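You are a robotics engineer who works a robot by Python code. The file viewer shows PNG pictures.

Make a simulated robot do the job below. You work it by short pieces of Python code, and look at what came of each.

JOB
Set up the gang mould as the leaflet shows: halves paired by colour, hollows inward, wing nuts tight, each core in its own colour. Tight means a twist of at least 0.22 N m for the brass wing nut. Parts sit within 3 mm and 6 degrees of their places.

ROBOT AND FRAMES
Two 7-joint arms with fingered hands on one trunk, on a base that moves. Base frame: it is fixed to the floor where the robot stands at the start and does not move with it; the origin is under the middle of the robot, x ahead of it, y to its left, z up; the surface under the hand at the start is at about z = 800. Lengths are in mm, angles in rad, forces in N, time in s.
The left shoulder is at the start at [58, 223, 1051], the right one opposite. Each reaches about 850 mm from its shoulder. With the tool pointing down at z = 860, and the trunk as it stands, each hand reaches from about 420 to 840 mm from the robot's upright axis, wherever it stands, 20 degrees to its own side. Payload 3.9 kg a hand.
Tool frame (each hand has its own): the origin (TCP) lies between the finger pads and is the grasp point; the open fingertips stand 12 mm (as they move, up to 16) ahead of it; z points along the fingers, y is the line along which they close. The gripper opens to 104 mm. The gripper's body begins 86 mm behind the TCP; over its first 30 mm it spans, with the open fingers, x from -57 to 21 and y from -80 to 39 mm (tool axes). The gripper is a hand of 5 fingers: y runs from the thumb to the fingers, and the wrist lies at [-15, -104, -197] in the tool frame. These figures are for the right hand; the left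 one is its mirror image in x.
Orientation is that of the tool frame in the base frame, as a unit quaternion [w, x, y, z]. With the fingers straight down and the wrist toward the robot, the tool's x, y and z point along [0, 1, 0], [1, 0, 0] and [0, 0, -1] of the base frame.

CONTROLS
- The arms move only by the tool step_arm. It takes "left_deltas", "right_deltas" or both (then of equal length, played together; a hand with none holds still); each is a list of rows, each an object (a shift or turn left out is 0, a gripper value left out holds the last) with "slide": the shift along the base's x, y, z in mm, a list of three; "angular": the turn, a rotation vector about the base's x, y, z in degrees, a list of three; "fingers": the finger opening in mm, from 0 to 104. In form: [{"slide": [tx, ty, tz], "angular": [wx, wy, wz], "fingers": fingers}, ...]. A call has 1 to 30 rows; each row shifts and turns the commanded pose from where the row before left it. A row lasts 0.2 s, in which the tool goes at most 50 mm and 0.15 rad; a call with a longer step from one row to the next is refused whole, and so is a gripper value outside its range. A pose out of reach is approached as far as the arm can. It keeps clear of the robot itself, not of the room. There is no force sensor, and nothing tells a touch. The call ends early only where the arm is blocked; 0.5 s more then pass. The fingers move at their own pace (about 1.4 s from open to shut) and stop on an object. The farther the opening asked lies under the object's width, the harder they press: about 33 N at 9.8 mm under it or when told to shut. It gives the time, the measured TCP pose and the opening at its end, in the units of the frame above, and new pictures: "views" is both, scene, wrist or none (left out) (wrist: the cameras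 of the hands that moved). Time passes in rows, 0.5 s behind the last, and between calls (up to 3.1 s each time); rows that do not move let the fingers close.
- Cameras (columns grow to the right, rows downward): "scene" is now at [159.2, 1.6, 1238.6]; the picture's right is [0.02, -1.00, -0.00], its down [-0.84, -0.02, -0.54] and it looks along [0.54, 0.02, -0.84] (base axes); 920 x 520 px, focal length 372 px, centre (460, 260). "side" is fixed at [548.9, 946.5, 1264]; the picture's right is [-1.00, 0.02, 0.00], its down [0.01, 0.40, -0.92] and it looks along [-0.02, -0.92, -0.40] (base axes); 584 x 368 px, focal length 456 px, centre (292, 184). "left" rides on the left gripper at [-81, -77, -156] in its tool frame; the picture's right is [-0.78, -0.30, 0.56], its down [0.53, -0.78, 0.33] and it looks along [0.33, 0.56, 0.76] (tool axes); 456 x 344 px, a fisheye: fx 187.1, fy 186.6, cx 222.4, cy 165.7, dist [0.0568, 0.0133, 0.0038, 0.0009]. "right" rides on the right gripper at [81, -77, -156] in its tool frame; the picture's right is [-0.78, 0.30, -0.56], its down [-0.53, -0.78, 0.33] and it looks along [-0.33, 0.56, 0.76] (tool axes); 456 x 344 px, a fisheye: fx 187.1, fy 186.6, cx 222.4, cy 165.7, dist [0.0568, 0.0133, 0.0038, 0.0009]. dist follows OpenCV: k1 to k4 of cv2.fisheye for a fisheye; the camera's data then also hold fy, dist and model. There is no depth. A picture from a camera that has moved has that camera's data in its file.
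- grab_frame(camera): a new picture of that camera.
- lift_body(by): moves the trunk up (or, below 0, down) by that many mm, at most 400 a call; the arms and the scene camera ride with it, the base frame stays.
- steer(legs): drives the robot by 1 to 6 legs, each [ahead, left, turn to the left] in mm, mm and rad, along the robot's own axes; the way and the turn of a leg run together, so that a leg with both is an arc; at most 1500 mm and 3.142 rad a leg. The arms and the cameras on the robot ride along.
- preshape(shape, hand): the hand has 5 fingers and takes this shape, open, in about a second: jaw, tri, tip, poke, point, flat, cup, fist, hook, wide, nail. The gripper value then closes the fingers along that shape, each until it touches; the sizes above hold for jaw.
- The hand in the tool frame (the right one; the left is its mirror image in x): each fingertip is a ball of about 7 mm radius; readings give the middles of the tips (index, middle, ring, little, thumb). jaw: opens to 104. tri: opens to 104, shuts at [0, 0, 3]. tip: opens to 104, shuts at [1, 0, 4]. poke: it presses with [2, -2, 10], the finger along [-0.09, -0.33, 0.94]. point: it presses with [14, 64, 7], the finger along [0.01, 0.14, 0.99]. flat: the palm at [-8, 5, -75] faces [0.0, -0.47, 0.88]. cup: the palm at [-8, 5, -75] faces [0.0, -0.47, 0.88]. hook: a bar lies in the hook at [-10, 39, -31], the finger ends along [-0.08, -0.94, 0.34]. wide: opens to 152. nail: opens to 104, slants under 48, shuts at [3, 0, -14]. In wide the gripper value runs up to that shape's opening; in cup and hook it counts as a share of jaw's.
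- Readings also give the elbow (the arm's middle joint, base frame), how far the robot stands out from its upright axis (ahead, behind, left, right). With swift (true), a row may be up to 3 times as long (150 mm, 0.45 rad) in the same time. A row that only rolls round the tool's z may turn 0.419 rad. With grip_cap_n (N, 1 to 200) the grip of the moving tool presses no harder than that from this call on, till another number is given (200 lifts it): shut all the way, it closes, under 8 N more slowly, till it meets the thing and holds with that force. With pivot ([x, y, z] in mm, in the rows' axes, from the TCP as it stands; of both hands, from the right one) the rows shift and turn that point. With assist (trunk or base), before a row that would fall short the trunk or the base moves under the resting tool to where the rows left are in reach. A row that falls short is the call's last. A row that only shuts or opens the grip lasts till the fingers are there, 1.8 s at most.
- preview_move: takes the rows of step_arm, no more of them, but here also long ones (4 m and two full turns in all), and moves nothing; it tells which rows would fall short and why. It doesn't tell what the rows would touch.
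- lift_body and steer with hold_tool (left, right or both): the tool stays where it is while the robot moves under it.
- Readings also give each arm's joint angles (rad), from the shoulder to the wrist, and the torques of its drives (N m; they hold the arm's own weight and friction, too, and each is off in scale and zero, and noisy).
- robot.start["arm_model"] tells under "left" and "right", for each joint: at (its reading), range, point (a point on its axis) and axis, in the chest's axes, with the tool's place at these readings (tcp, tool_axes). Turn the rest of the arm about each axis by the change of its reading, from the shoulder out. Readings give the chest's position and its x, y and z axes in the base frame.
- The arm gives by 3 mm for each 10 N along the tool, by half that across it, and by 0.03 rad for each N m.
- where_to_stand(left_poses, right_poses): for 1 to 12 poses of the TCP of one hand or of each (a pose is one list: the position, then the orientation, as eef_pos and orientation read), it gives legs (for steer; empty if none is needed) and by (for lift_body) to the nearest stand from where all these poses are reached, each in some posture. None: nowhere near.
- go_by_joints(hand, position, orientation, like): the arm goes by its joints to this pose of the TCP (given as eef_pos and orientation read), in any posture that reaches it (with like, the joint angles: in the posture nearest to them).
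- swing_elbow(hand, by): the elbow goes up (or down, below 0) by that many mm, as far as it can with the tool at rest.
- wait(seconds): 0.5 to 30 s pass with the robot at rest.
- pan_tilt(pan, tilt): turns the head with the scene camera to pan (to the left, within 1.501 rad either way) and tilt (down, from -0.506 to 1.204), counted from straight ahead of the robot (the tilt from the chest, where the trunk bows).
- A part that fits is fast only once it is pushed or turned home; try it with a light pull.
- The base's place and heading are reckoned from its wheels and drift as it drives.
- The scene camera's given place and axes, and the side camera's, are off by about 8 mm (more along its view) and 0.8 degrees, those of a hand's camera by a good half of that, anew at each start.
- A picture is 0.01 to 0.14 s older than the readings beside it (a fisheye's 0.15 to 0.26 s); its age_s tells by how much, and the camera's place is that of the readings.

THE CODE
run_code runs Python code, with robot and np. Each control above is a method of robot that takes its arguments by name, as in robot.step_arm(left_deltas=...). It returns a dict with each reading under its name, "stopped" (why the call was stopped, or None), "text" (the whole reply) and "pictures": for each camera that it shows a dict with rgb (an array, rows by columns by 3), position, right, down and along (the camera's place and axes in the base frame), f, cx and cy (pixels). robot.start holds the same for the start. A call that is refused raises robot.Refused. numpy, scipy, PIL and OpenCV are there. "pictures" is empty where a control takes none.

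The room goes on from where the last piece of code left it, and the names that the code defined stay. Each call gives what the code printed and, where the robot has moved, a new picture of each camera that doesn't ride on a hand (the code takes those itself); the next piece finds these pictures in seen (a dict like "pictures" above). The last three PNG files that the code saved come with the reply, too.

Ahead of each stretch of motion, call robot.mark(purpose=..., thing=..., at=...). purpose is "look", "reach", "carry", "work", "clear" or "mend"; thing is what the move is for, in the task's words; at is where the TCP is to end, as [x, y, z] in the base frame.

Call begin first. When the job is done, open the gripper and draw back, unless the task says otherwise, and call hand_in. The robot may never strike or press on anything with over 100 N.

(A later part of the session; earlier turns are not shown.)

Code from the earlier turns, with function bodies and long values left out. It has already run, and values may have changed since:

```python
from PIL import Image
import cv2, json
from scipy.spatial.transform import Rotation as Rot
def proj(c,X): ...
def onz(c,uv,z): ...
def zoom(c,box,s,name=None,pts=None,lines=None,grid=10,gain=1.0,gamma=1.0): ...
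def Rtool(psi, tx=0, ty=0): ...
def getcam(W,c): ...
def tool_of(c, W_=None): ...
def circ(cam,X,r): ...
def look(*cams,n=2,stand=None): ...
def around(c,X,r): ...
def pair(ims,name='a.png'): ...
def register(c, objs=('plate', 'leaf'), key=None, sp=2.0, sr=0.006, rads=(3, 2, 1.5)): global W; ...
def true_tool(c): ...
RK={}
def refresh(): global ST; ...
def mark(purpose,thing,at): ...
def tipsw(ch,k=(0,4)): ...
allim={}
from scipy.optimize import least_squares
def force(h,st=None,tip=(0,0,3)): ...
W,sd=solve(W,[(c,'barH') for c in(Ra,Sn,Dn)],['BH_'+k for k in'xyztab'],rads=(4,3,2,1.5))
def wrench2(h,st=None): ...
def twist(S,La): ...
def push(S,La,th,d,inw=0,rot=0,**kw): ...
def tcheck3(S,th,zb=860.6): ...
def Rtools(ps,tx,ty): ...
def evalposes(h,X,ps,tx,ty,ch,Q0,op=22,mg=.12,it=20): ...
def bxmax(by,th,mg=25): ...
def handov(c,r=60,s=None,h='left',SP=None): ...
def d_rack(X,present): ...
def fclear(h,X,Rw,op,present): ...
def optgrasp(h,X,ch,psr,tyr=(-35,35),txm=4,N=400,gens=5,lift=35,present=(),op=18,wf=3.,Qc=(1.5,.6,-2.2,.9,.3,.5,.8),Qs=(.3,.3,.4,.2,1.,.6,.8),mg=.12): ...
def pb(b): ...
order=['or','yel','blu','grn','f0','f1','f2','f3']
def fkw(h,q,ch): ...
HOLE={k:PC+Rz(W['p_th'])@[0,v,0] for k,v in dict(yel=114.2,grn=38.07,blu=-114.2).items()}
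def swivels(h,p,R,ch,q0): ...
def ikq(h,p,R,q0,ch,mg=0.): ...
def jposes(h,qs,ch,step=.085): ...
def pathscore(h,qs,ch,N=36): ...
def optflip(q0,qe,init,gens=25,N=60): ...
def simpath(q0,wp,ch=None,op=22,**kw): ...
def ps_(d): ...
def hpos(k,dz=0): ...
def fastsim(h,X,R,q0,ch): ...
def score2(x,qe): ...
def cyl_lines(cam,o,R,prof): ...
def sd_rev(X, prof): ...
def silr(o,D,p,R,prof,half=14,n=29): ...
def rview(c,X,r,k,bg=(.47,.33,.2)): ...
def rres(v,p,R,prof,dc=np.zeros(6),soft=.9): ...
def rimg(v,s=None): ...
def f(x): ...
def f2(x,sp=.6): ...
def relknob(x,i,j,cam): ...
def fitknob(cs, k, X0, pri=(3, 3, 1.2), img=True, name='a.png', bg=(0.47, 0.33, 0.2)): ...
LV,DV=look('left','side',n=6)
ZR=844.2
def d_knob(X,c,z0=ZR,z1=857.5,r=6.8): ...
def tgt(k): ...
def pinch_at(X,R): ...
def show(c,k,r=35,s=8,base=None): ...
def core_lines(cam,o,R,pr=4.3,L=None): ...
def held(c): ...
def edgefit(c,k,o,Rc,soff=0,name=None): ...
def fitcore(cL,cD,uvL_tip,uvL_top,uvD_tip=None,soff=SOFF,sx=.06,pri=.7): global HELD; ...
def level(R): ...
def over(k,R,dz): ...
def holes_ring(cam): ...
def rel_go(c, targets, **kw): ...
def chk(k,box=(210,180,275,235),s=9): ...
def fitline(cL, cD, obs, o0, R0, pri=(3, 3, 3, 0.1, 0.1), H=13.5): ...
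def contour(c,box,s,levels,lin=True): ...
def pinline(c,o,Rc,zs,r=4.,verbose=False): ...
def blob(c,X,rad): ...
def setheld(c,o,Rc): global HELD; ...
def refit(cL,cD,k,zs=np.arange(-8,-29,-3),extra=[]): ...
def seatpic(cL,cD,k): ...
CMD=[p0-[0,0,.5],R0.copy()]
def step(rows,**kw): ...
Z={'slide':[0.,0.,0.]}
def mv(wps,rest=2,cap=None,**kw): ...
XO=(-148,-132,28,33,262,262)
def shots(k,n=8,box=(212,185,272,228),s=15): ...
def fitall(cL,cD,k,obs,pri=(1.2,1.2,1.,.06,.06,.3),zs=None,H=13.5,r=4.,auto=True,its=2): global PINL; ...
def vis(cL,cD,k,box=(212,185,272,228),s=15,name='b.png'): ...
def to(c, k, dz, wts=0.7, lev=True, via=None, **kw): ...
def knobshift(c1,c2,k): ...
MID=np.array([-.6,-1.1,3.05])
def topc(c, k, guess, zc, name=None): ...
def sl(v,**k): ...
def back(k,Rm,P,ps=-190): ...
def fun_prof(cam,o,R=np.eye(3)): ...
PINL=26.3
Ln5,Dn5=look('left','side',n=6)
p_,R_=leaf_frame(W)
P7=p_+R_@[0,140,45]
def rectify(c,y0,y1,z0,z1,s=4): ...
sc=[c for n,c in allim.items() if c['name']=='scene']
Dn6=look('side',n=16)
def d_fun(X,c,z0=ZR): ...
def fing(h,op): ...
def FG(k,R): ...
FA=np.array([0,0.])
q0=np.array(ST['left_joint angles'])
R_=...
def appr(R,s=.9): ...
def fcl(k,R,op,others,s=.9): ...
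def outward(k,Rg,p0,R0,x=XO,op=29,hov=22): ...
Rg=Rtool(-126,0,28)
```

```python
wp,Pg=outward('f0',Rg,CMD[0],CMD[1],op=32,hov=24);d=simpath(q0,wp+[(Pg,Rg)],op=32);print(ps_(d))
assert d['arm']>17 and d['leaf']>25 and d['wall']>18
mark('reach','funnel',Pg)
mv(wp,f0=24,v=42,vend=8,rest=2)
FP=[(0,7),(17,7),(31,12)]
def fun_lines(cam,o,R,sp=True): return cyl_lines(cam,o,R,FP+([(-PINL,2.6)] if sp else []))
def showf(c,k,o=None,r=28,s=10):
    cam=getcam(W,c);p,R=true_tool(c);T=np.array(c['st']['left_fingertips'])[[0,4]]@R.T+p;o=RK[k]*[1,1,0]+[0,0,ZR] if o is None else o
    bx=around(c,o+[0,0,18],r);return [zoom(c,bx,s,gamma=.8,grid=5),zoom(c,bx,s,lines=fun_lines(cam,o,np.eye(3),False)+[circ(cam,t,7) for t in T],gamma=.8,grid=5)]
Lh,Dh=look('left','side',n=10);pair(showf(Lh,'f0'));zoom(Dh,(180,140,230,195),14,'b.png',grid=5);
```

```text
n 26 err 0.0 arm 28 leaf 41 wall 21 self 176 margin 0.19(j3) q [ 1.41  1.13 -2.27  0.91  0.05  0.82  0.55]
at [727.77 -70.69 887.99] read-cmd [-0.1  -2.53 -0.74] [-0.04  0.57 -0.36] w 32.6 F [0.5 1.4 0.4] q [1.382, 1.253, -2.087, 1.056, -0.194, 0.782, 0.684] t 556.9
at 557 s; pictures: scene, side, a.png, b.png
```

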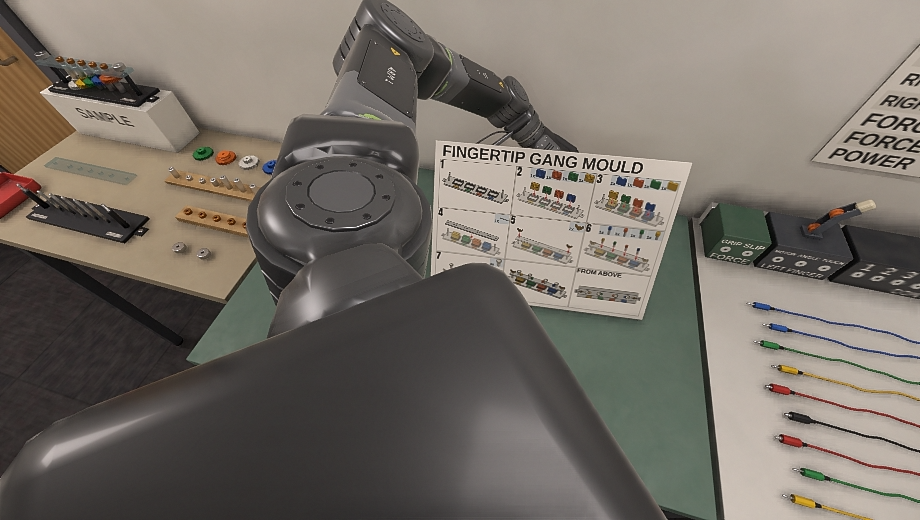

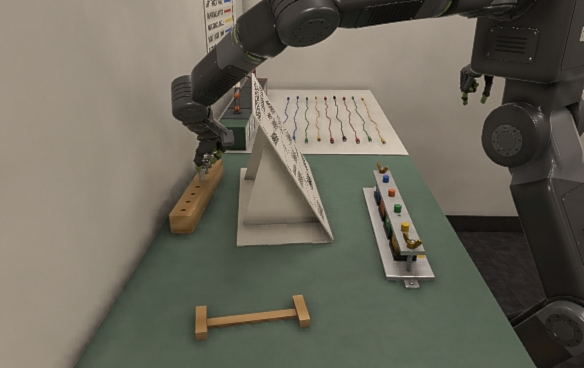

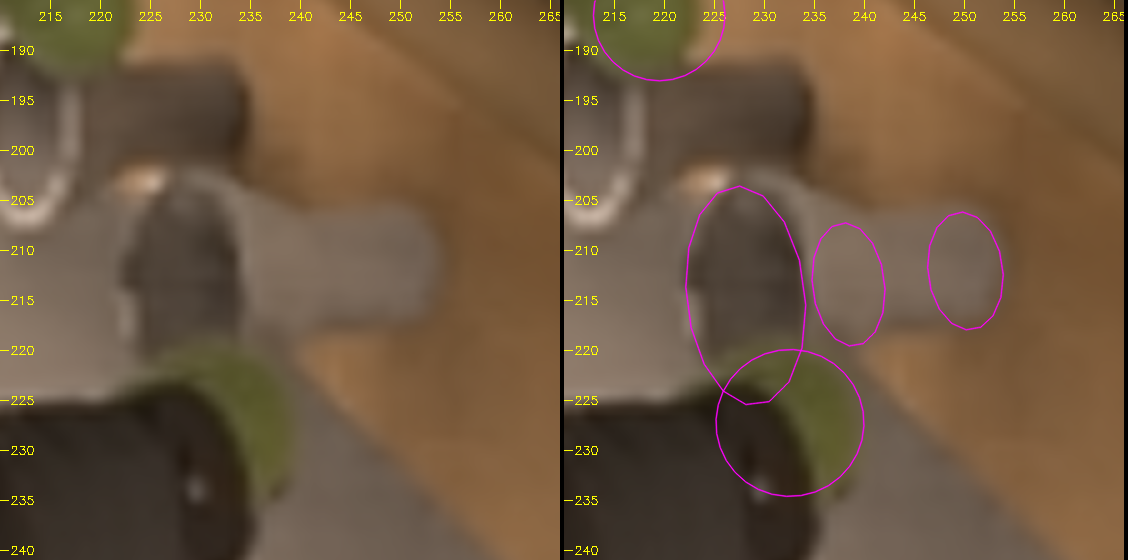

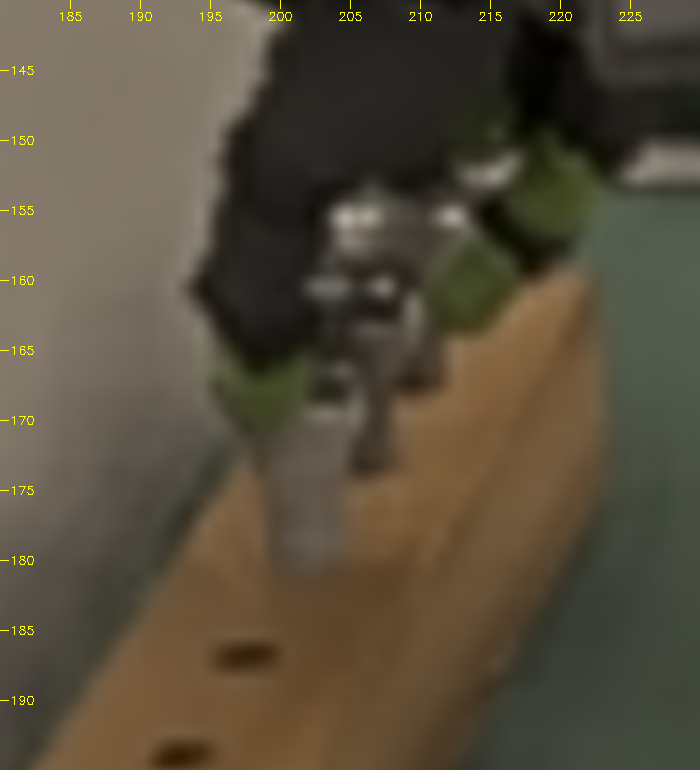

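```python
ZC=845.3
FP=[(0,6.7),(17,6.7),(31,12)]
def fitfun(c,k,obs,name='a.png'):
    # place of a funnel in the rack, relative to the hand, the hand's height being the commanded one
    cam=getcam(W,c);p,R=tool_of(c);z0=ZC+p[2]-CMD[0][2]
    def f(x):
        o=np.r_[RK[k][:2]+x[:2],z0];Rf=Rot.from_rotvec([x[2],x[3],0]).as_matrix();e=[]
        for kind,uv,sg in obs:
            uv=np.array(uv)
            if kind=='end':e.append((np.vstack(cyl_lines(cam,o,Rf,FP[:1]))[:,0].max()-uv[0])/sg)
            elif kind=='rim':e+=list((proj(cam,o+Rf[:,2]*(31+x[4]))[0]-uv)/sg)
            else:
                U=proj(cam,o+np.linspace(-5,40,91)[:,None]*Rf[:,2]);e.append((np.interp(uv[0],U[::-1,0],U[::-1,1])-uv[1])/sg)
        return np.r_[e,x/[4,4,.015,.015,1.]]
    s=least_squares(f,np.zeros(5));o=np.r_[RK[k][:2]+s.x[:2],z0];pair(showf(c,k,o),name)
    rel=o[:2]-p[:2];print('funnel',o,'tilt',np.degrees(s.x[2:4]),'dh %.1f'%s.x[4],'res',s.fun.round(1),'in cmd frame',CMD[0][:2]+rel);return CMD[0][:2]+rel
X=fitfun(Lh,'f0',[('line',(245,212.0),.3),('line',(251,211.6),.3),('end',(254,211),.4),('rim',(228.3,213.0),.6)])
cam=getcam(W,Lh)
for k in('grn','blu'):
    Y=RK[k]*[1,1,0]+[0,0,ZC-.74];e=blob(Lh,Y,(7,8));print(k,onz(cam,proj(cam,Y)[0]+e,Y[2]),RK[k])
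print(ST['left_fingertips'][0],ST['left_fingertips'][4])
```

```text
funnel [742.58 -77.63 844.56] tilt [ 0.27 -0.59] dh -0.3 res [ 0.1 -0.6  0.1 -0.1  1.  -0.3  0.2  0.3 -0.7 -0.3] in cmd frame [742.69 -75.1 ]
grn [745.67 -32.5  844.56] [746.15 -35.8  857.2 ]
blu [749.11   8.04 844.56] [749.1   4.5 857.2]
[-0.4, 22.9, 3.6] [0.2, -23.9, 2.3]
at 557 s; pictures: a.png
```

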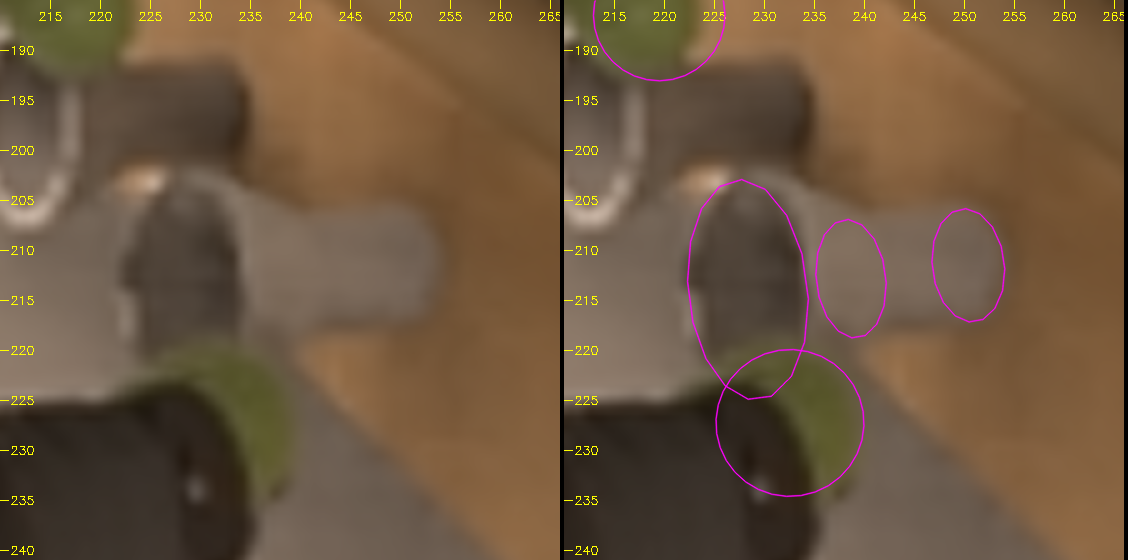

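```python
def FGx(X,R,aim=1.0):
    ex=R[:2,0]/np.linalg.norm(R[:2,0]);return np.r_[X-(R@MID)[:2]-ex*aim,ZC+25.5-(R@MID)[2]]
RK['f0'][:2]=(742.6,-77.);Pg=FGx(X+[0,-.5],Rg);print(Pg)
mark('reach','funnel',Pg)
mv([(Pg+appr(Rg)*10,Rg,32)],f0=32,v=7,acc=6,vend=3,rest=2)
Lh2,Dh2=look('left','side',n=10);pair(showf(Lh2,'f0'));zoom(Dh2,(180,140,230,195),14,'b.png',grid=5);
```

```text
[740.5  -75.37 873.77]
at [733.7  -71.53 879.88] read-cmd [-0.79 -0.53 -0.58] [-0.11  0.64 -0.37] w 32.6 F [0.5 1.1 0.7] q [1.34, 1.218, -2.07, 0.991, -0.157, 0.805, 0.656] t 558.0
at 558 s; pictures: scene, side, a.png, b.png
```

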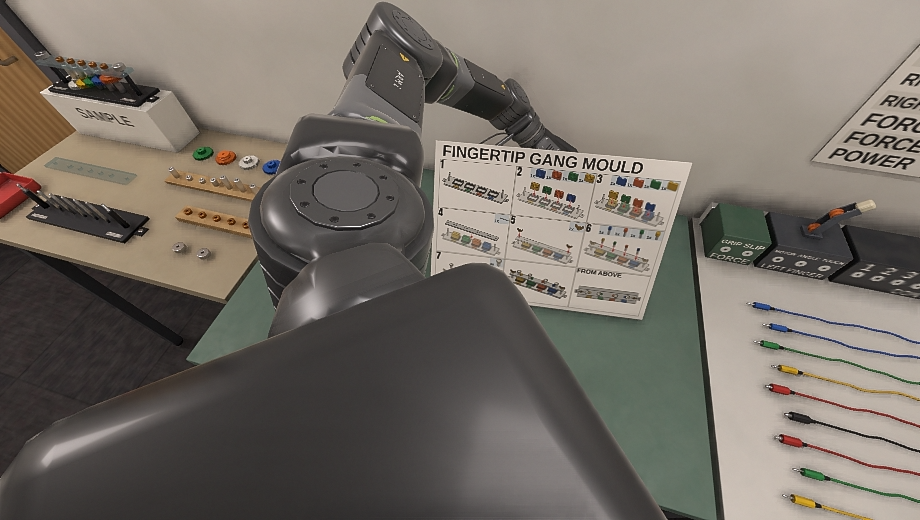

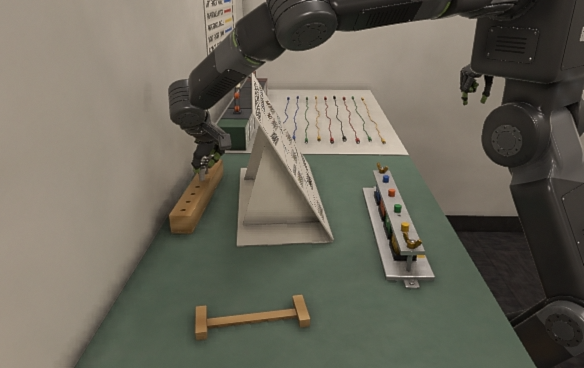

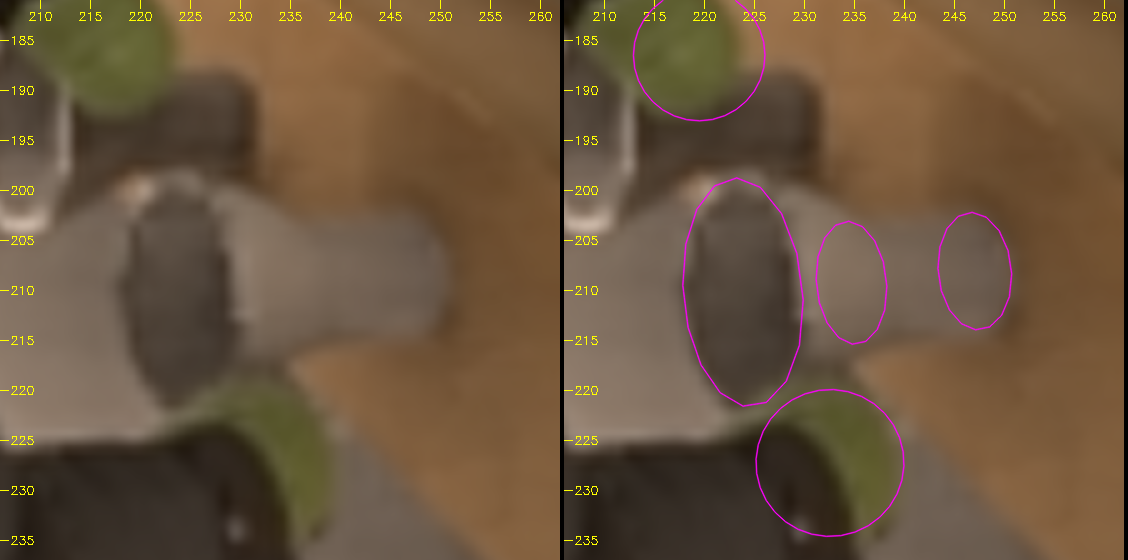

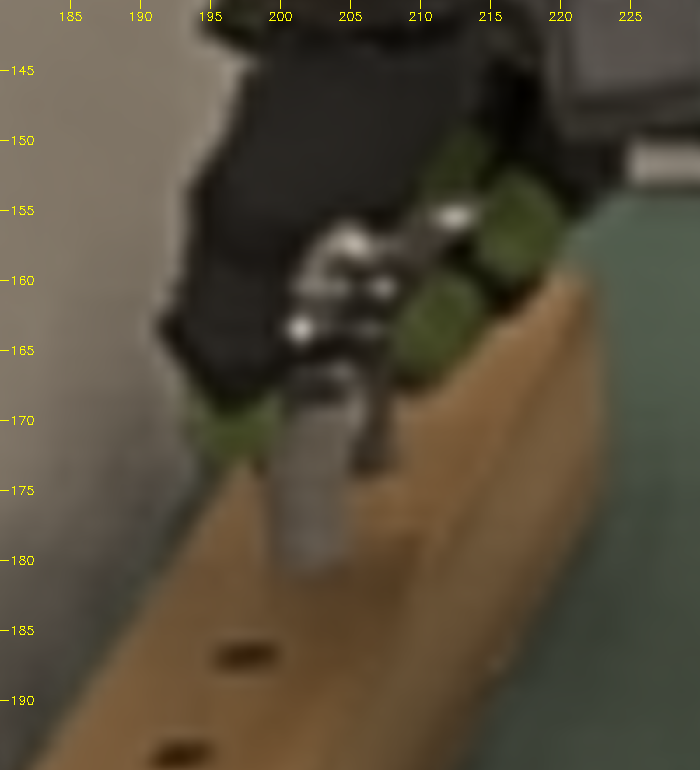

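```python
X=fitfun(Lh2,'f0',[('line',(242,208.4),.3),('line',(247,208.0),.3),('end',(250.8,208),.4),('rim',(223.6,210.2),.5)],'c.png')
Pg=FGx(X*.7+.3*np.array([742.7,-75.1]),Rg);print(Pg)
mv([(Pg,Rg,32)],f0=32,v=5,acc=5,vend=3,rest=2)
La=look('left',n=8);F=force('left');assert np.linalg.norm(F-[.4,1.1,.5])<2
step([{'fingers':0.},Z],grip_cap_n=8);print(ST['left_width'],force('left'),ST['left_fingertips'][0],ST['left_fingertips'][4])
Lg2,Dg2=look('left','side',n=8);bx=(200,175,255,235);pair([zoom(c,bx,10,gamma=.7,grid=5) for c in(La,Lg2)]);zoom(Dg2,(185,150,222,190),20,'b.png',gamma=.8,grid=5);
```

```text
funnel [742.14 -76.36 844.72] tilt [-0.05  0.05] dh -0.1 res [ 0.2 -0.1  0.  -0.1 -0.2 -0.1  0.2 -0.1  0.1 -0.1] in cmd frame [742.93 -75.83]
[740.67 -75.38 873.77]
at [740.53 -77.47 872.99] read-cmd [-0.15 -2.09 -0.78] [-0.12  0.5  -0.38] w 32.6 F [0.6 0.9 0.4] q [1.3, 1.176, -2.054, 0.922, -0.126, 0.831, 0.634] t 559.1
18.0 [0.34 0.72 0.26] [-1.3, 15.4, 3.7] [0.5, -16.6, 2.8]
at 561 s; pictures: scene, side, c.png, a.png, b.png
```

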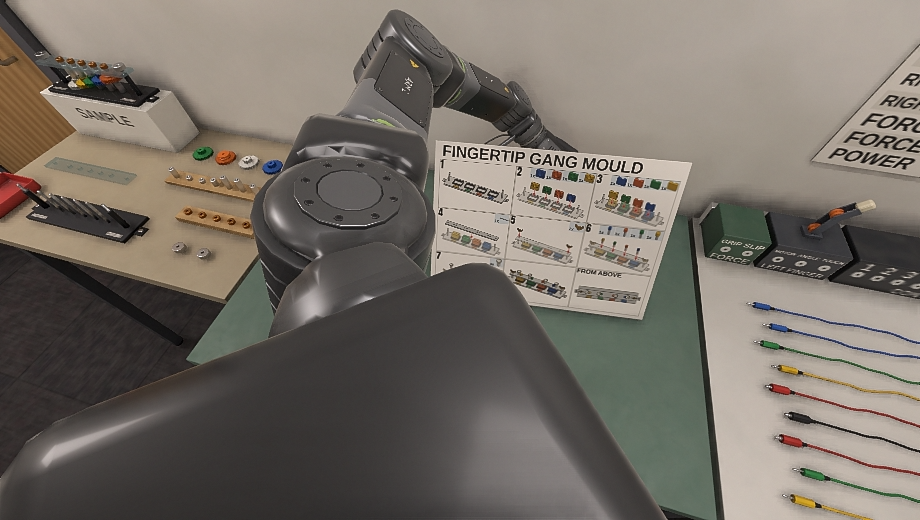

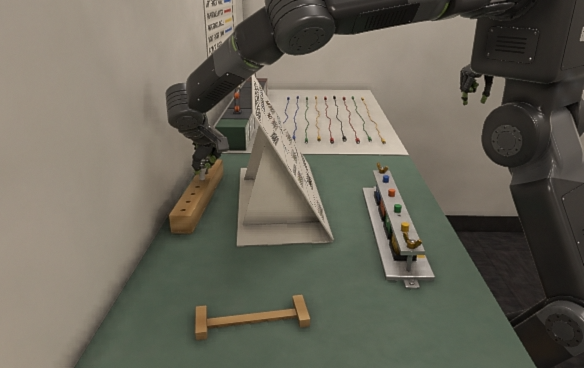

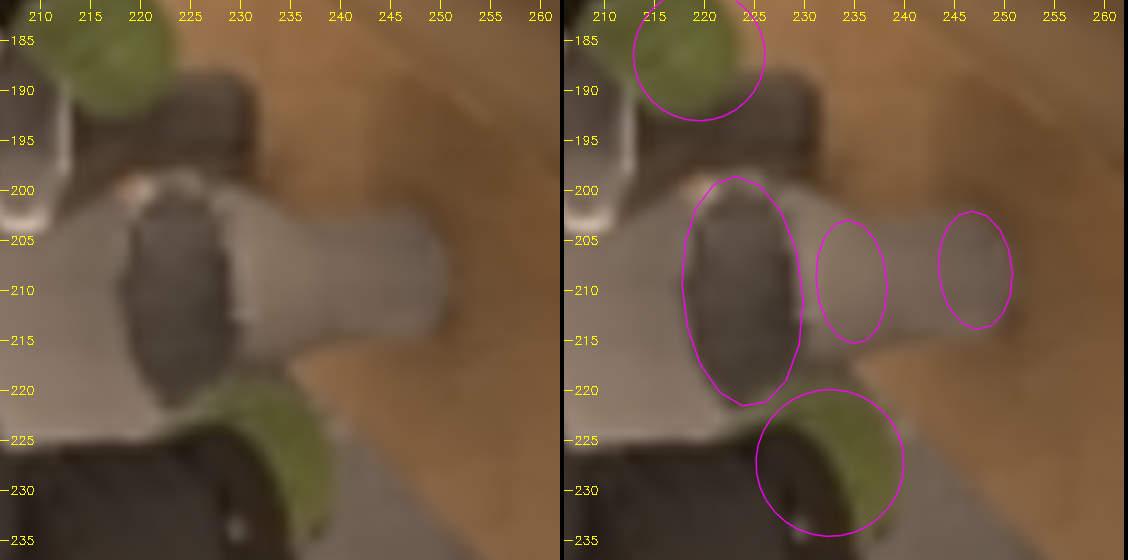

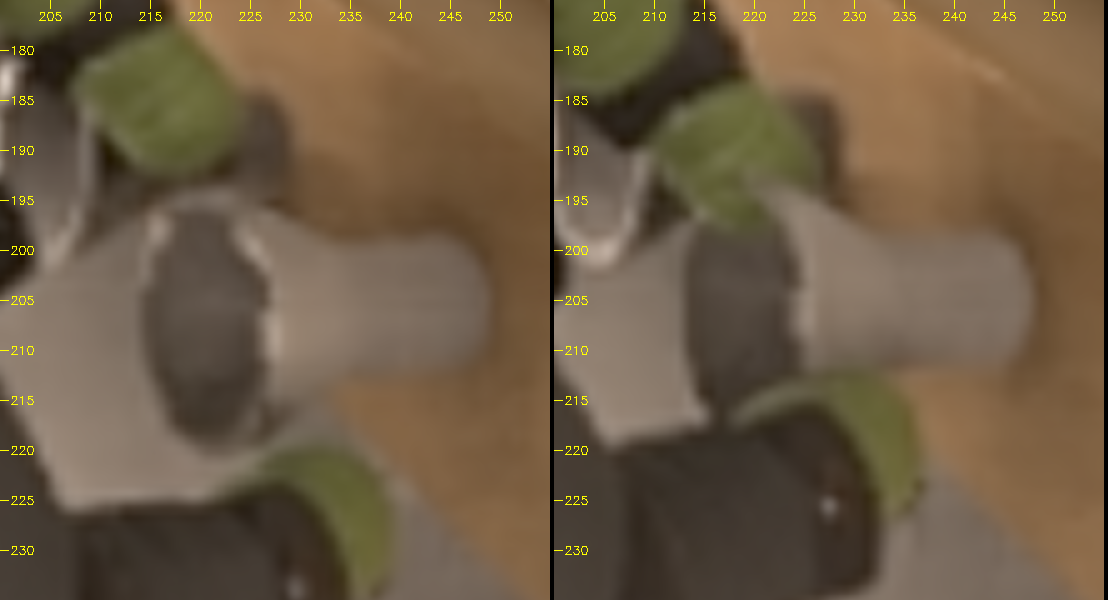

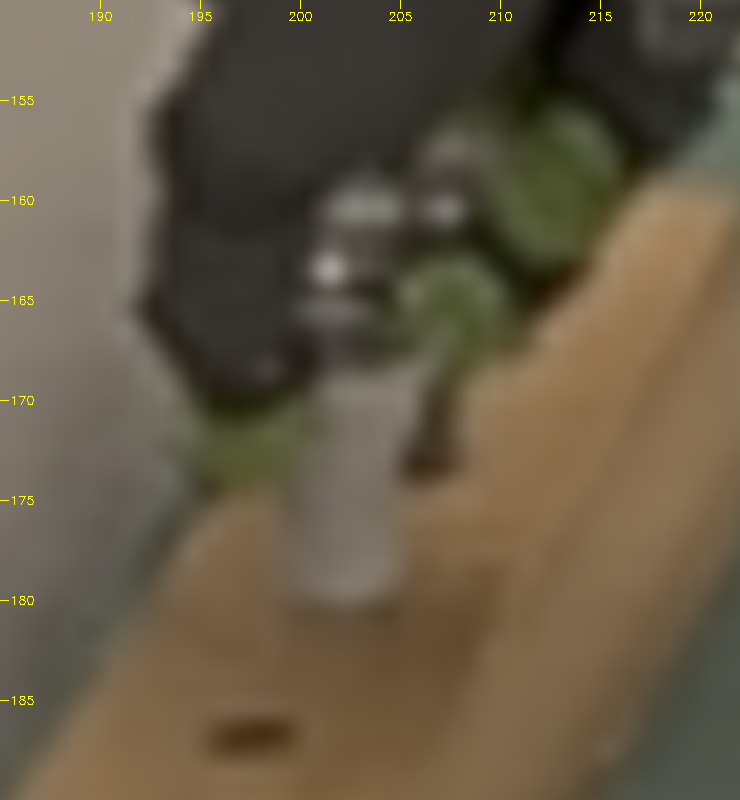

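```python
mark('carry','funnel',hpos('f3'))
mv([(CMD[0]+[0,0,24],CMD[1])],v=8,acc=3,vend=5,rest=2)
Lg3,Dg3=look('left','side',n=12);print(ST['left_fingertips'][0],ST['left_fingertips'][4])
zoom(Lg3,(205,180,275,230),15,'a.png',gamma=.8,grid=5)
zoom(Dg3,(185,145,222,190),20,'b.png',gamma=.8,grid=5);
```

```text
at [740.55 -75.94 896.83] read-cmd [-0.12 -0.56 -0.95] [-0.15  0.53 -0.31] w 17.6 F [0.5 1.1 0.3] q [1.386, 1.222, -2.075, 0.986, -0.202, 0.827, 0.705] t 562.5
[-0.9, 15.7, 4.0] [0.5, -16.6, 2.8]
at 563 s; pictures: scene, side, a.png, b.png
```

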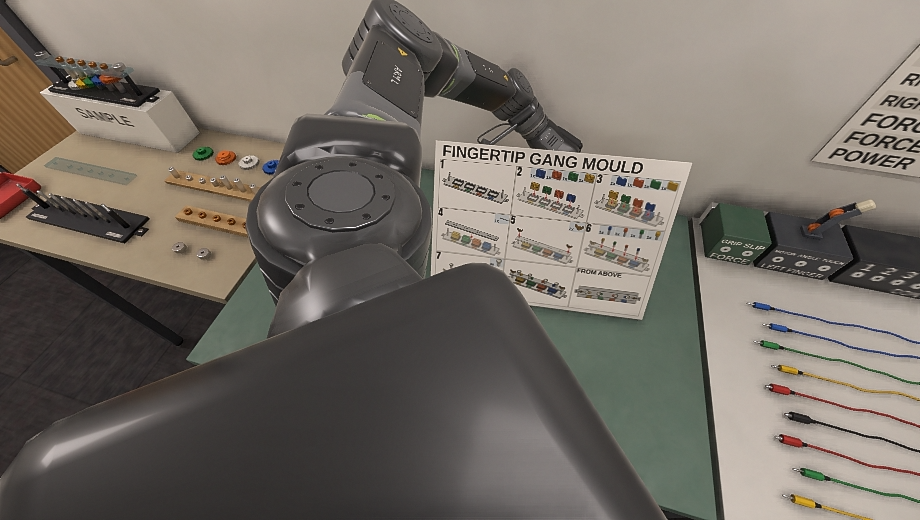

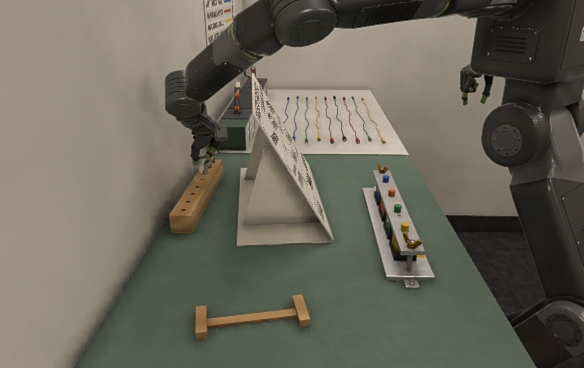

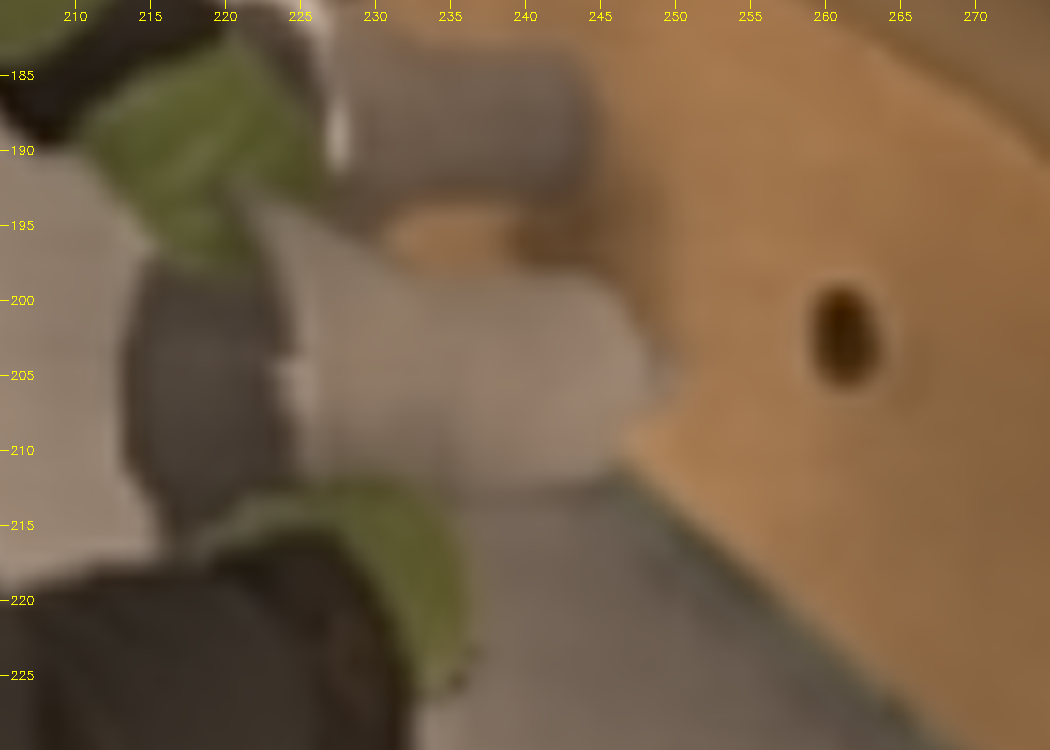

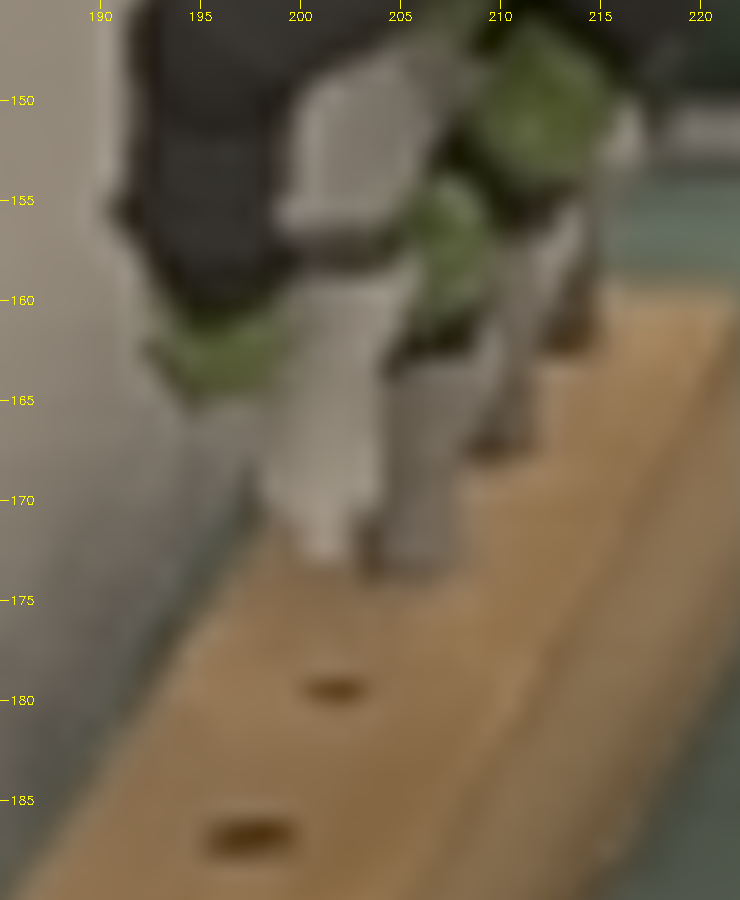

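```python
PINL=8.
def fitF(cL,cD,k,obs,pri=(1.2,1.2,1.,.05,.05,.3),soff=np.zeros(3),auto=True,o0=None,zs=None):
    global PINL
    cams={'L':getcam(W,cL),'D':getcam(W,cD)};o0,R0=held(cL) if o0 is None else (o0,np.eye(3));L0=PINL;T=np.linspace(0,2*np.pi,48)[:,None]
    def pose(x):
        R=Rot.from_rotvec([x[3],x[4],0]).as_matrix();piv=o0+R0[:,2]*24;return piv+R@(o0-piv)+x[:3],R@R0,L0+x[5]
    def f(x,ob):
        o1,R,L=pose(x);e=[]
        for n,kind,uv,sg in ob:
            c=cams[n];uv=np.array(uv,float)-([.1,0] if n=='D' else 0);o=o1+(soff if n=='D' else 0)
            if kind=='rim':e+=list((proj(c,o+R[:,2]*31)[0]-uv)/sg)
            elif kind in('end','end0'):
                z,r=(-L,2.4) if kind=='end' else (0,6.7);X=o+R[:,2]*z;u=proj(c,X)[0];d=proj(c,X-R[:,2])[0]-u;d/=np.linalg.norm(d);e.append(((proj(c,X+r*(np.cos(T)*R[:,0]+np.sin(T)*R[:,1]))-uv)@d).max()/sg)
            else:
                U=proj(c,o+np.linspace(-15,40,111)[:,None]*R[:,2]);i=min(np.linalg.norm(U-uv,axis=1).argmin(),109);d=U[i+1]-U[i];d/=np.linalg.norm(d);v=uv-U[i];e.append((d[0]*v[1]-d[1]*v[0])/sg)
        return np.r_[e,x/np.array(pri)]
    x=np.zeros(6);ob=obs
    for it in range(3):
        if it or obs:s=least_squares(f,x,args=(ob,));x=s.x
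        if not auto or it==2:break
        o,R,L=pose(x);z=np.arange(2,13,2.) if zs is None else zs
        a=pinline(cL,o,R,z,6.8);b=pinline(cD,o+soff,R,z,6.8);ob=obs+[('L','line',u,.35) for u in a]+[('D','line',u,.35) for u in b]
    o,R,L=pose(x);PINL=L;setheld(cL,o,R);sd=np.sqrt(np.diag(np.linalg.inv(s.jac.T@s.jac)))
    print('n',len(ob),(len(a),len(b)) if auto else '','res',s.fun[:12].round(1),'dx',x[:3],np.degrees(x[3:5]),'sd',sd[:3],np.degrees(sd[3:5]),'L %.1f'%L);print('base',o-HOLE[k],'axis',R[:,2],'tip',o-R[:,2]*L-HOLE[k]);return o,R
cam=getcam(W,Lg3);z0=ZC+tool_of(Lg3)[0][2]-CMD[0][2];Hh=onz(cam,(261.3,202.4),z0);print(Hh)
cs=getcam(W,Dg3);s_=least_squares(lambda x:np.r_[(proj(cs,Hh+x)[0]+[.1,0]-[201.8,179.6])/.1,(x-[4,-6,-.5])/[3,2,1]],np.zeros(3));SO=s_.x;print(SO)
o,Rc=fitF(Lg3,Dg3,'f3',[('L','rim',(219.0,205.2),.5),('L','line',(238,205.3),.3),('L','end0',(247.8,205),.3),('L','end',(251.2,204.8),.4),('D','line',(201.1,168),.3),('D','line',(201.4,172),.3),('D','end',(201.4,173.3),.3),('D','rim',(201.6,157.7),.7)],pri=(1.5,1.5,1.5,.06,.06,2),soff=SO,auto=False,o0=Hh+[0,0,25.5])
print(o-Hh,(tipsw(Lg3)-o)@Rc)
pair([zoom(Lg3,(205,185,270,225),12,gamma=.8,lines=fun_lines(cam,o,Rc)),zoom(Dg3,(190,150,215,185),14,gamma=.8,lines=fun_lines(cs,o+SO,Rc))])
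q0=np.array(ST['left_joint angles'])
def backf(Rm,P,ps):
    R=lambda s,ty=26:Rtool(s,0,ty);p=CMD[0]
    return [(np.r_[p[0]-2,p[1]+20,max(p[2]+10,905)],CMD[1]),((735,135,918),CMD[1]),((680,262,928),R(-124,25)),((490,262,944),R((-124+ps)/2-8)),(P+[12,16,20],Rm),(P,Rm)]
for ps in(-190,-197,-204):
    Rm=level(Rtool(ps,0,28));Pm=over('f3',Rm,PINL+12);wp=backf(Rm,Pm,ps);d=simpath(q0,wp,op=18);print(ps,Pm,ps_(d));print('   ',ps_(simpath(d['q'],[(over('f3',Rm,0),Rm)],op=18)))
```

```text
[742.2  -78.   844.35]
[ 4.19 -6.65 -0.1 ]
n 8  res [-0.3  0.4 -1.7  0.5  0.3  1.2  1.5 -0.4 -2.  -0.3 -0.5  0.7] dx [-0.73  1.11  0.89] [ 0.85 -1.79] sd [0.56 0.99 0.71] [1.88 1.23] L 8.1
base [430.55 -39.24  10.05] axis [-0.03 -0.01  1.  ] tip [430.81 -39.12   1.96]
[ 0.02  1.47 26.4 ] [[ -9.42 -12.37  22.72]
 [ 10.29  13.28  23.2 ]]
-190 [312.17 -36.1  906.9 ] n 28 err 0.0 arm 46 leaf 53 wall 25 self 184 margin 0.25(j4) q [ 1.05  1.5  -1.8   2.24 -1.12  0.8   0.85]
    n 2 err 0.0 arm 105 leaf 91 wall 323 self 200 margin 0.30(j4) q [ 1.02  1.46 -1.82  2.19 -1.12  0.76  0.81]
-197 [312.31 -36.17 906.9 ] n 28 err 0.0 arm 46 leaf 49 wall 25 self 185 margin 0.28(j4) q [ 1.07  1.46 -1.79  2.21 -1.12  0.9   0.79]
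    n 2 err 0.0 arm 100 leaf 79 wall 316 self 199 margin 0.33(j4) q [ 1.04  1.42 -1.81  2.16 -1.12  0.86  0.75]
-204 [312.45 -36.26 906.9 ] n 29 err 0.0 arm 46 leaf 41 wall 25 self 186 margin 0.31(j4) q [ 1.09  1.41 -1.78  2.18 -1.12  0.99  0.74]
    n 2 err 0.0 arm 97 leaf 69 wall 312 self 197 margin 0.36(j4) q [ 1.05  1.38 -1.8   2.13 -1.13  0.96  0.71]
at 563 s; pictures: a.png
```

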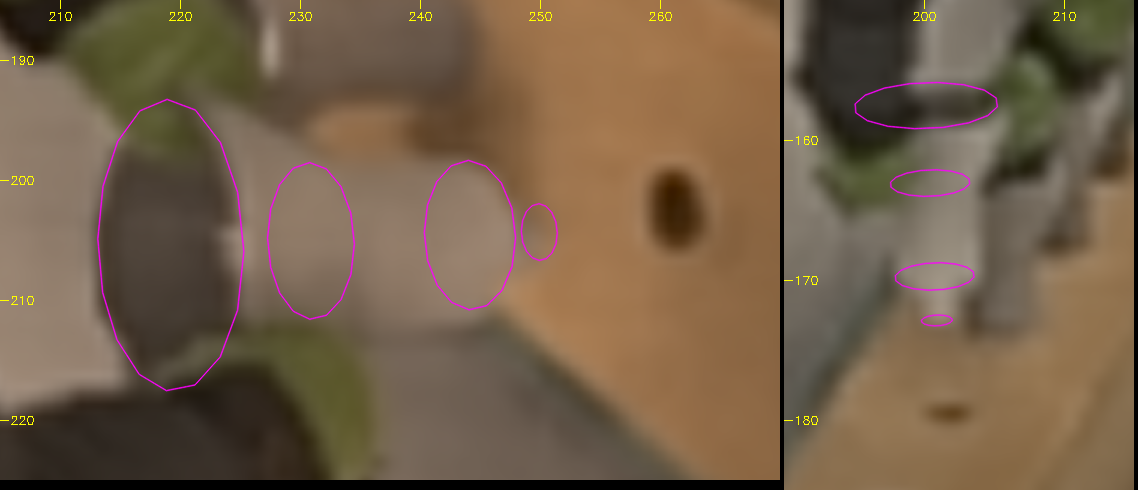

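```python
Rm=level(Rtool(-197,0,28));Pm=over('f3',Rm,PINL+10);wp=backf(Rm,Pm,-197)
mark('carry','funnel',over('f3',Rm,0));OFFS=[]
mv(wp,v=40,blend=25,rest=2)
Lf,Df=shots('f3',n=12,box=(210,185,270,228))
```

```text
at [311.73 -35.77 903.69] read-cmd [-0.58  0.4  -1.21] [0.55 0.28 0.17] w 17.5 F [1.6 0.2 0.3] q [1.0, 1.457, -1.719, 2.203, -1.119, 0.906, 0.794] t 569.5
L511/bar:130:0.09
L511 shift [-0.69 -1.22  1.16] rot [-0.13  0.09 -0.01]
model base-hole [-1.6  -0.84 18.48] axis [ 0.01 -0.01  1.  ] w 17.5 F [1.55 0.18 0.27] true-cmd [-1.43 -1.03  0.39]
at 570 s; pictures: scene, side, a.png, b.png
```

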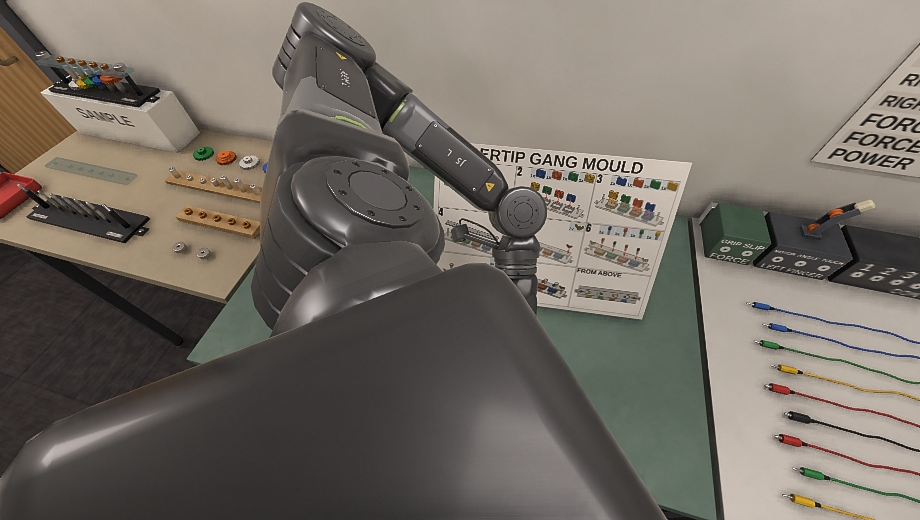

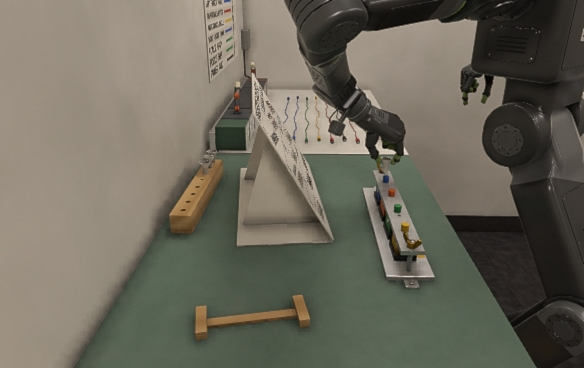

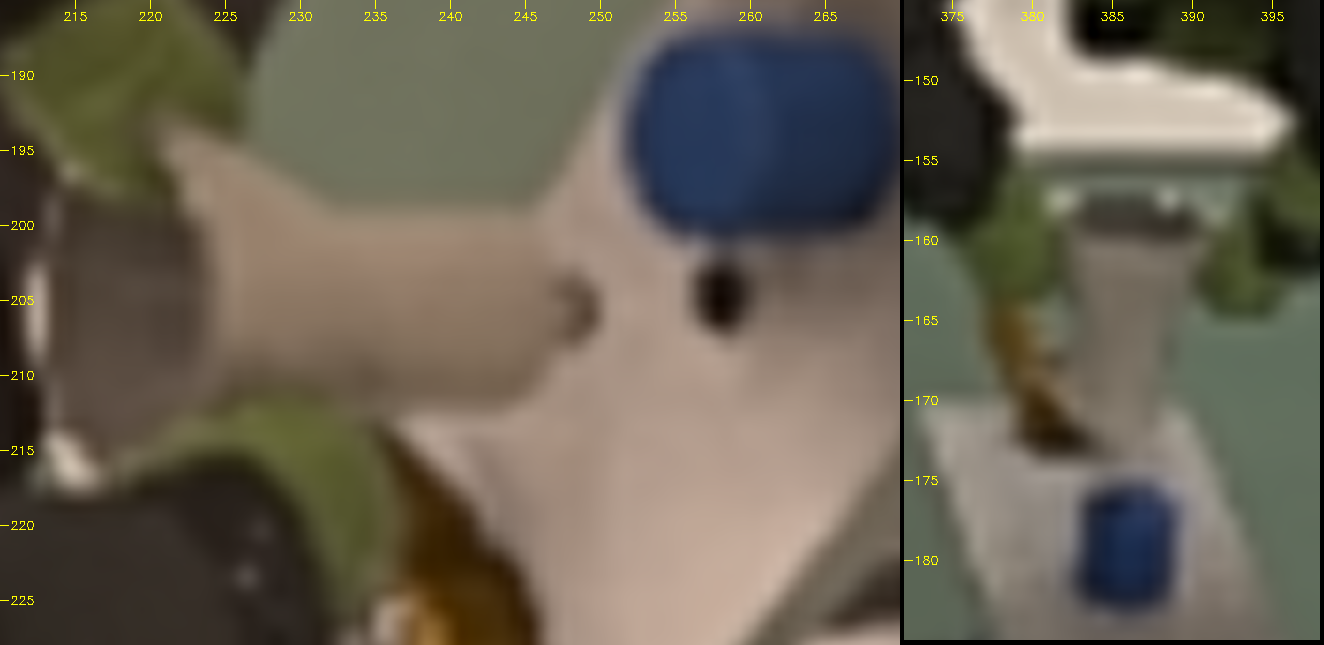

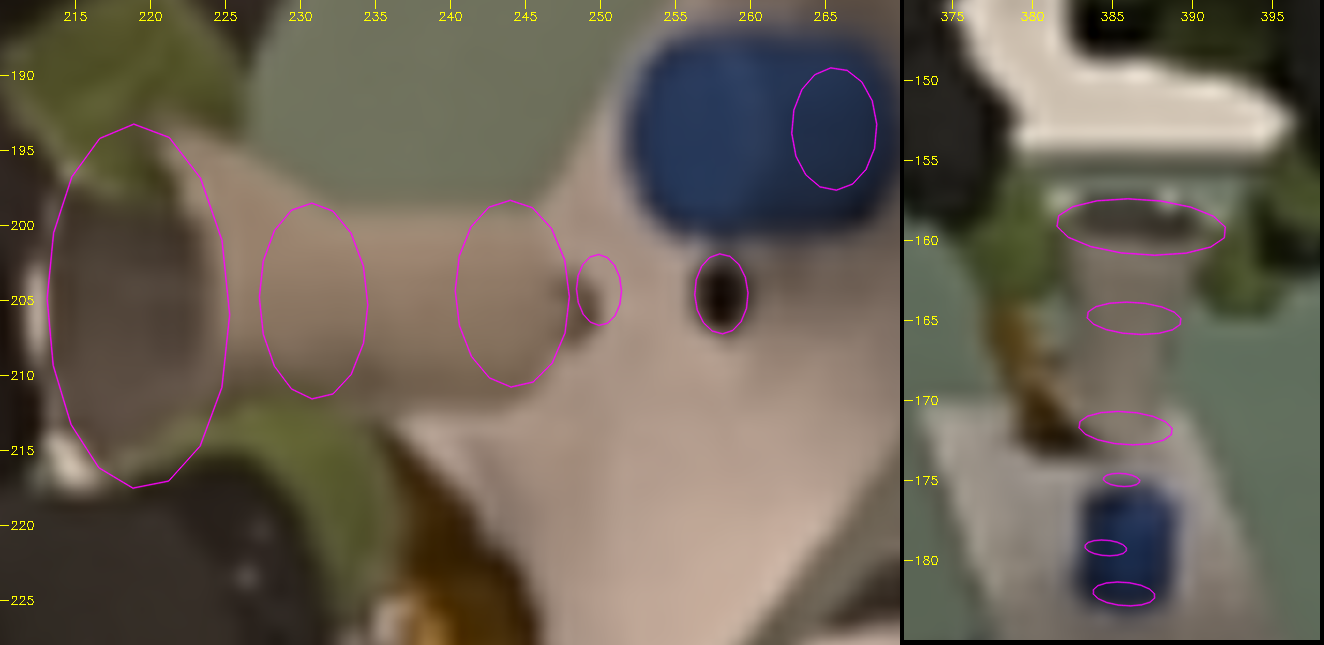

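```python
Lf,Df=look('left','side',n=24);register(Lf,objs=('bar',),sp=1.5,sr=.004)
def stretch(c,box,s,lo,hi,**k):
    d=dict(c);d['flt']=(c['flt']-np.array(lo))/(np.array(hi)-lo)*255;return zoom(d,box,s,grid=5,**k)
def diffim(c,b,box,s,g=3,**k):
    d=dict(c);sl_=np.s_[230:300,260:340];gain=c['flt'][sl_].mean((0,1))/b['flt'][sl_].mean((0,1));d['flt']=128+g*(c['flt']-b['flt']*gain);return zoom(d,box,s,grid=5,**k)
bx=(375,153,397,184);pair([stretch(Df,bx,22,60,180),zoom(Dn6,bx,22,grid=5),diffim(Df,Dn6,bx,22)],'b.png')
Image.fromarray(stretch(Lf,(208,188,264,222),20,[100,80,65],[200,170,150])).save('a.png')
```

```text
L513/bar:130:0.09
L513 shift [-0.68 -1.22  1.16] rot [-0.13  0.09 -0.01]
at 570 s; pictures: b.png, a.png
```

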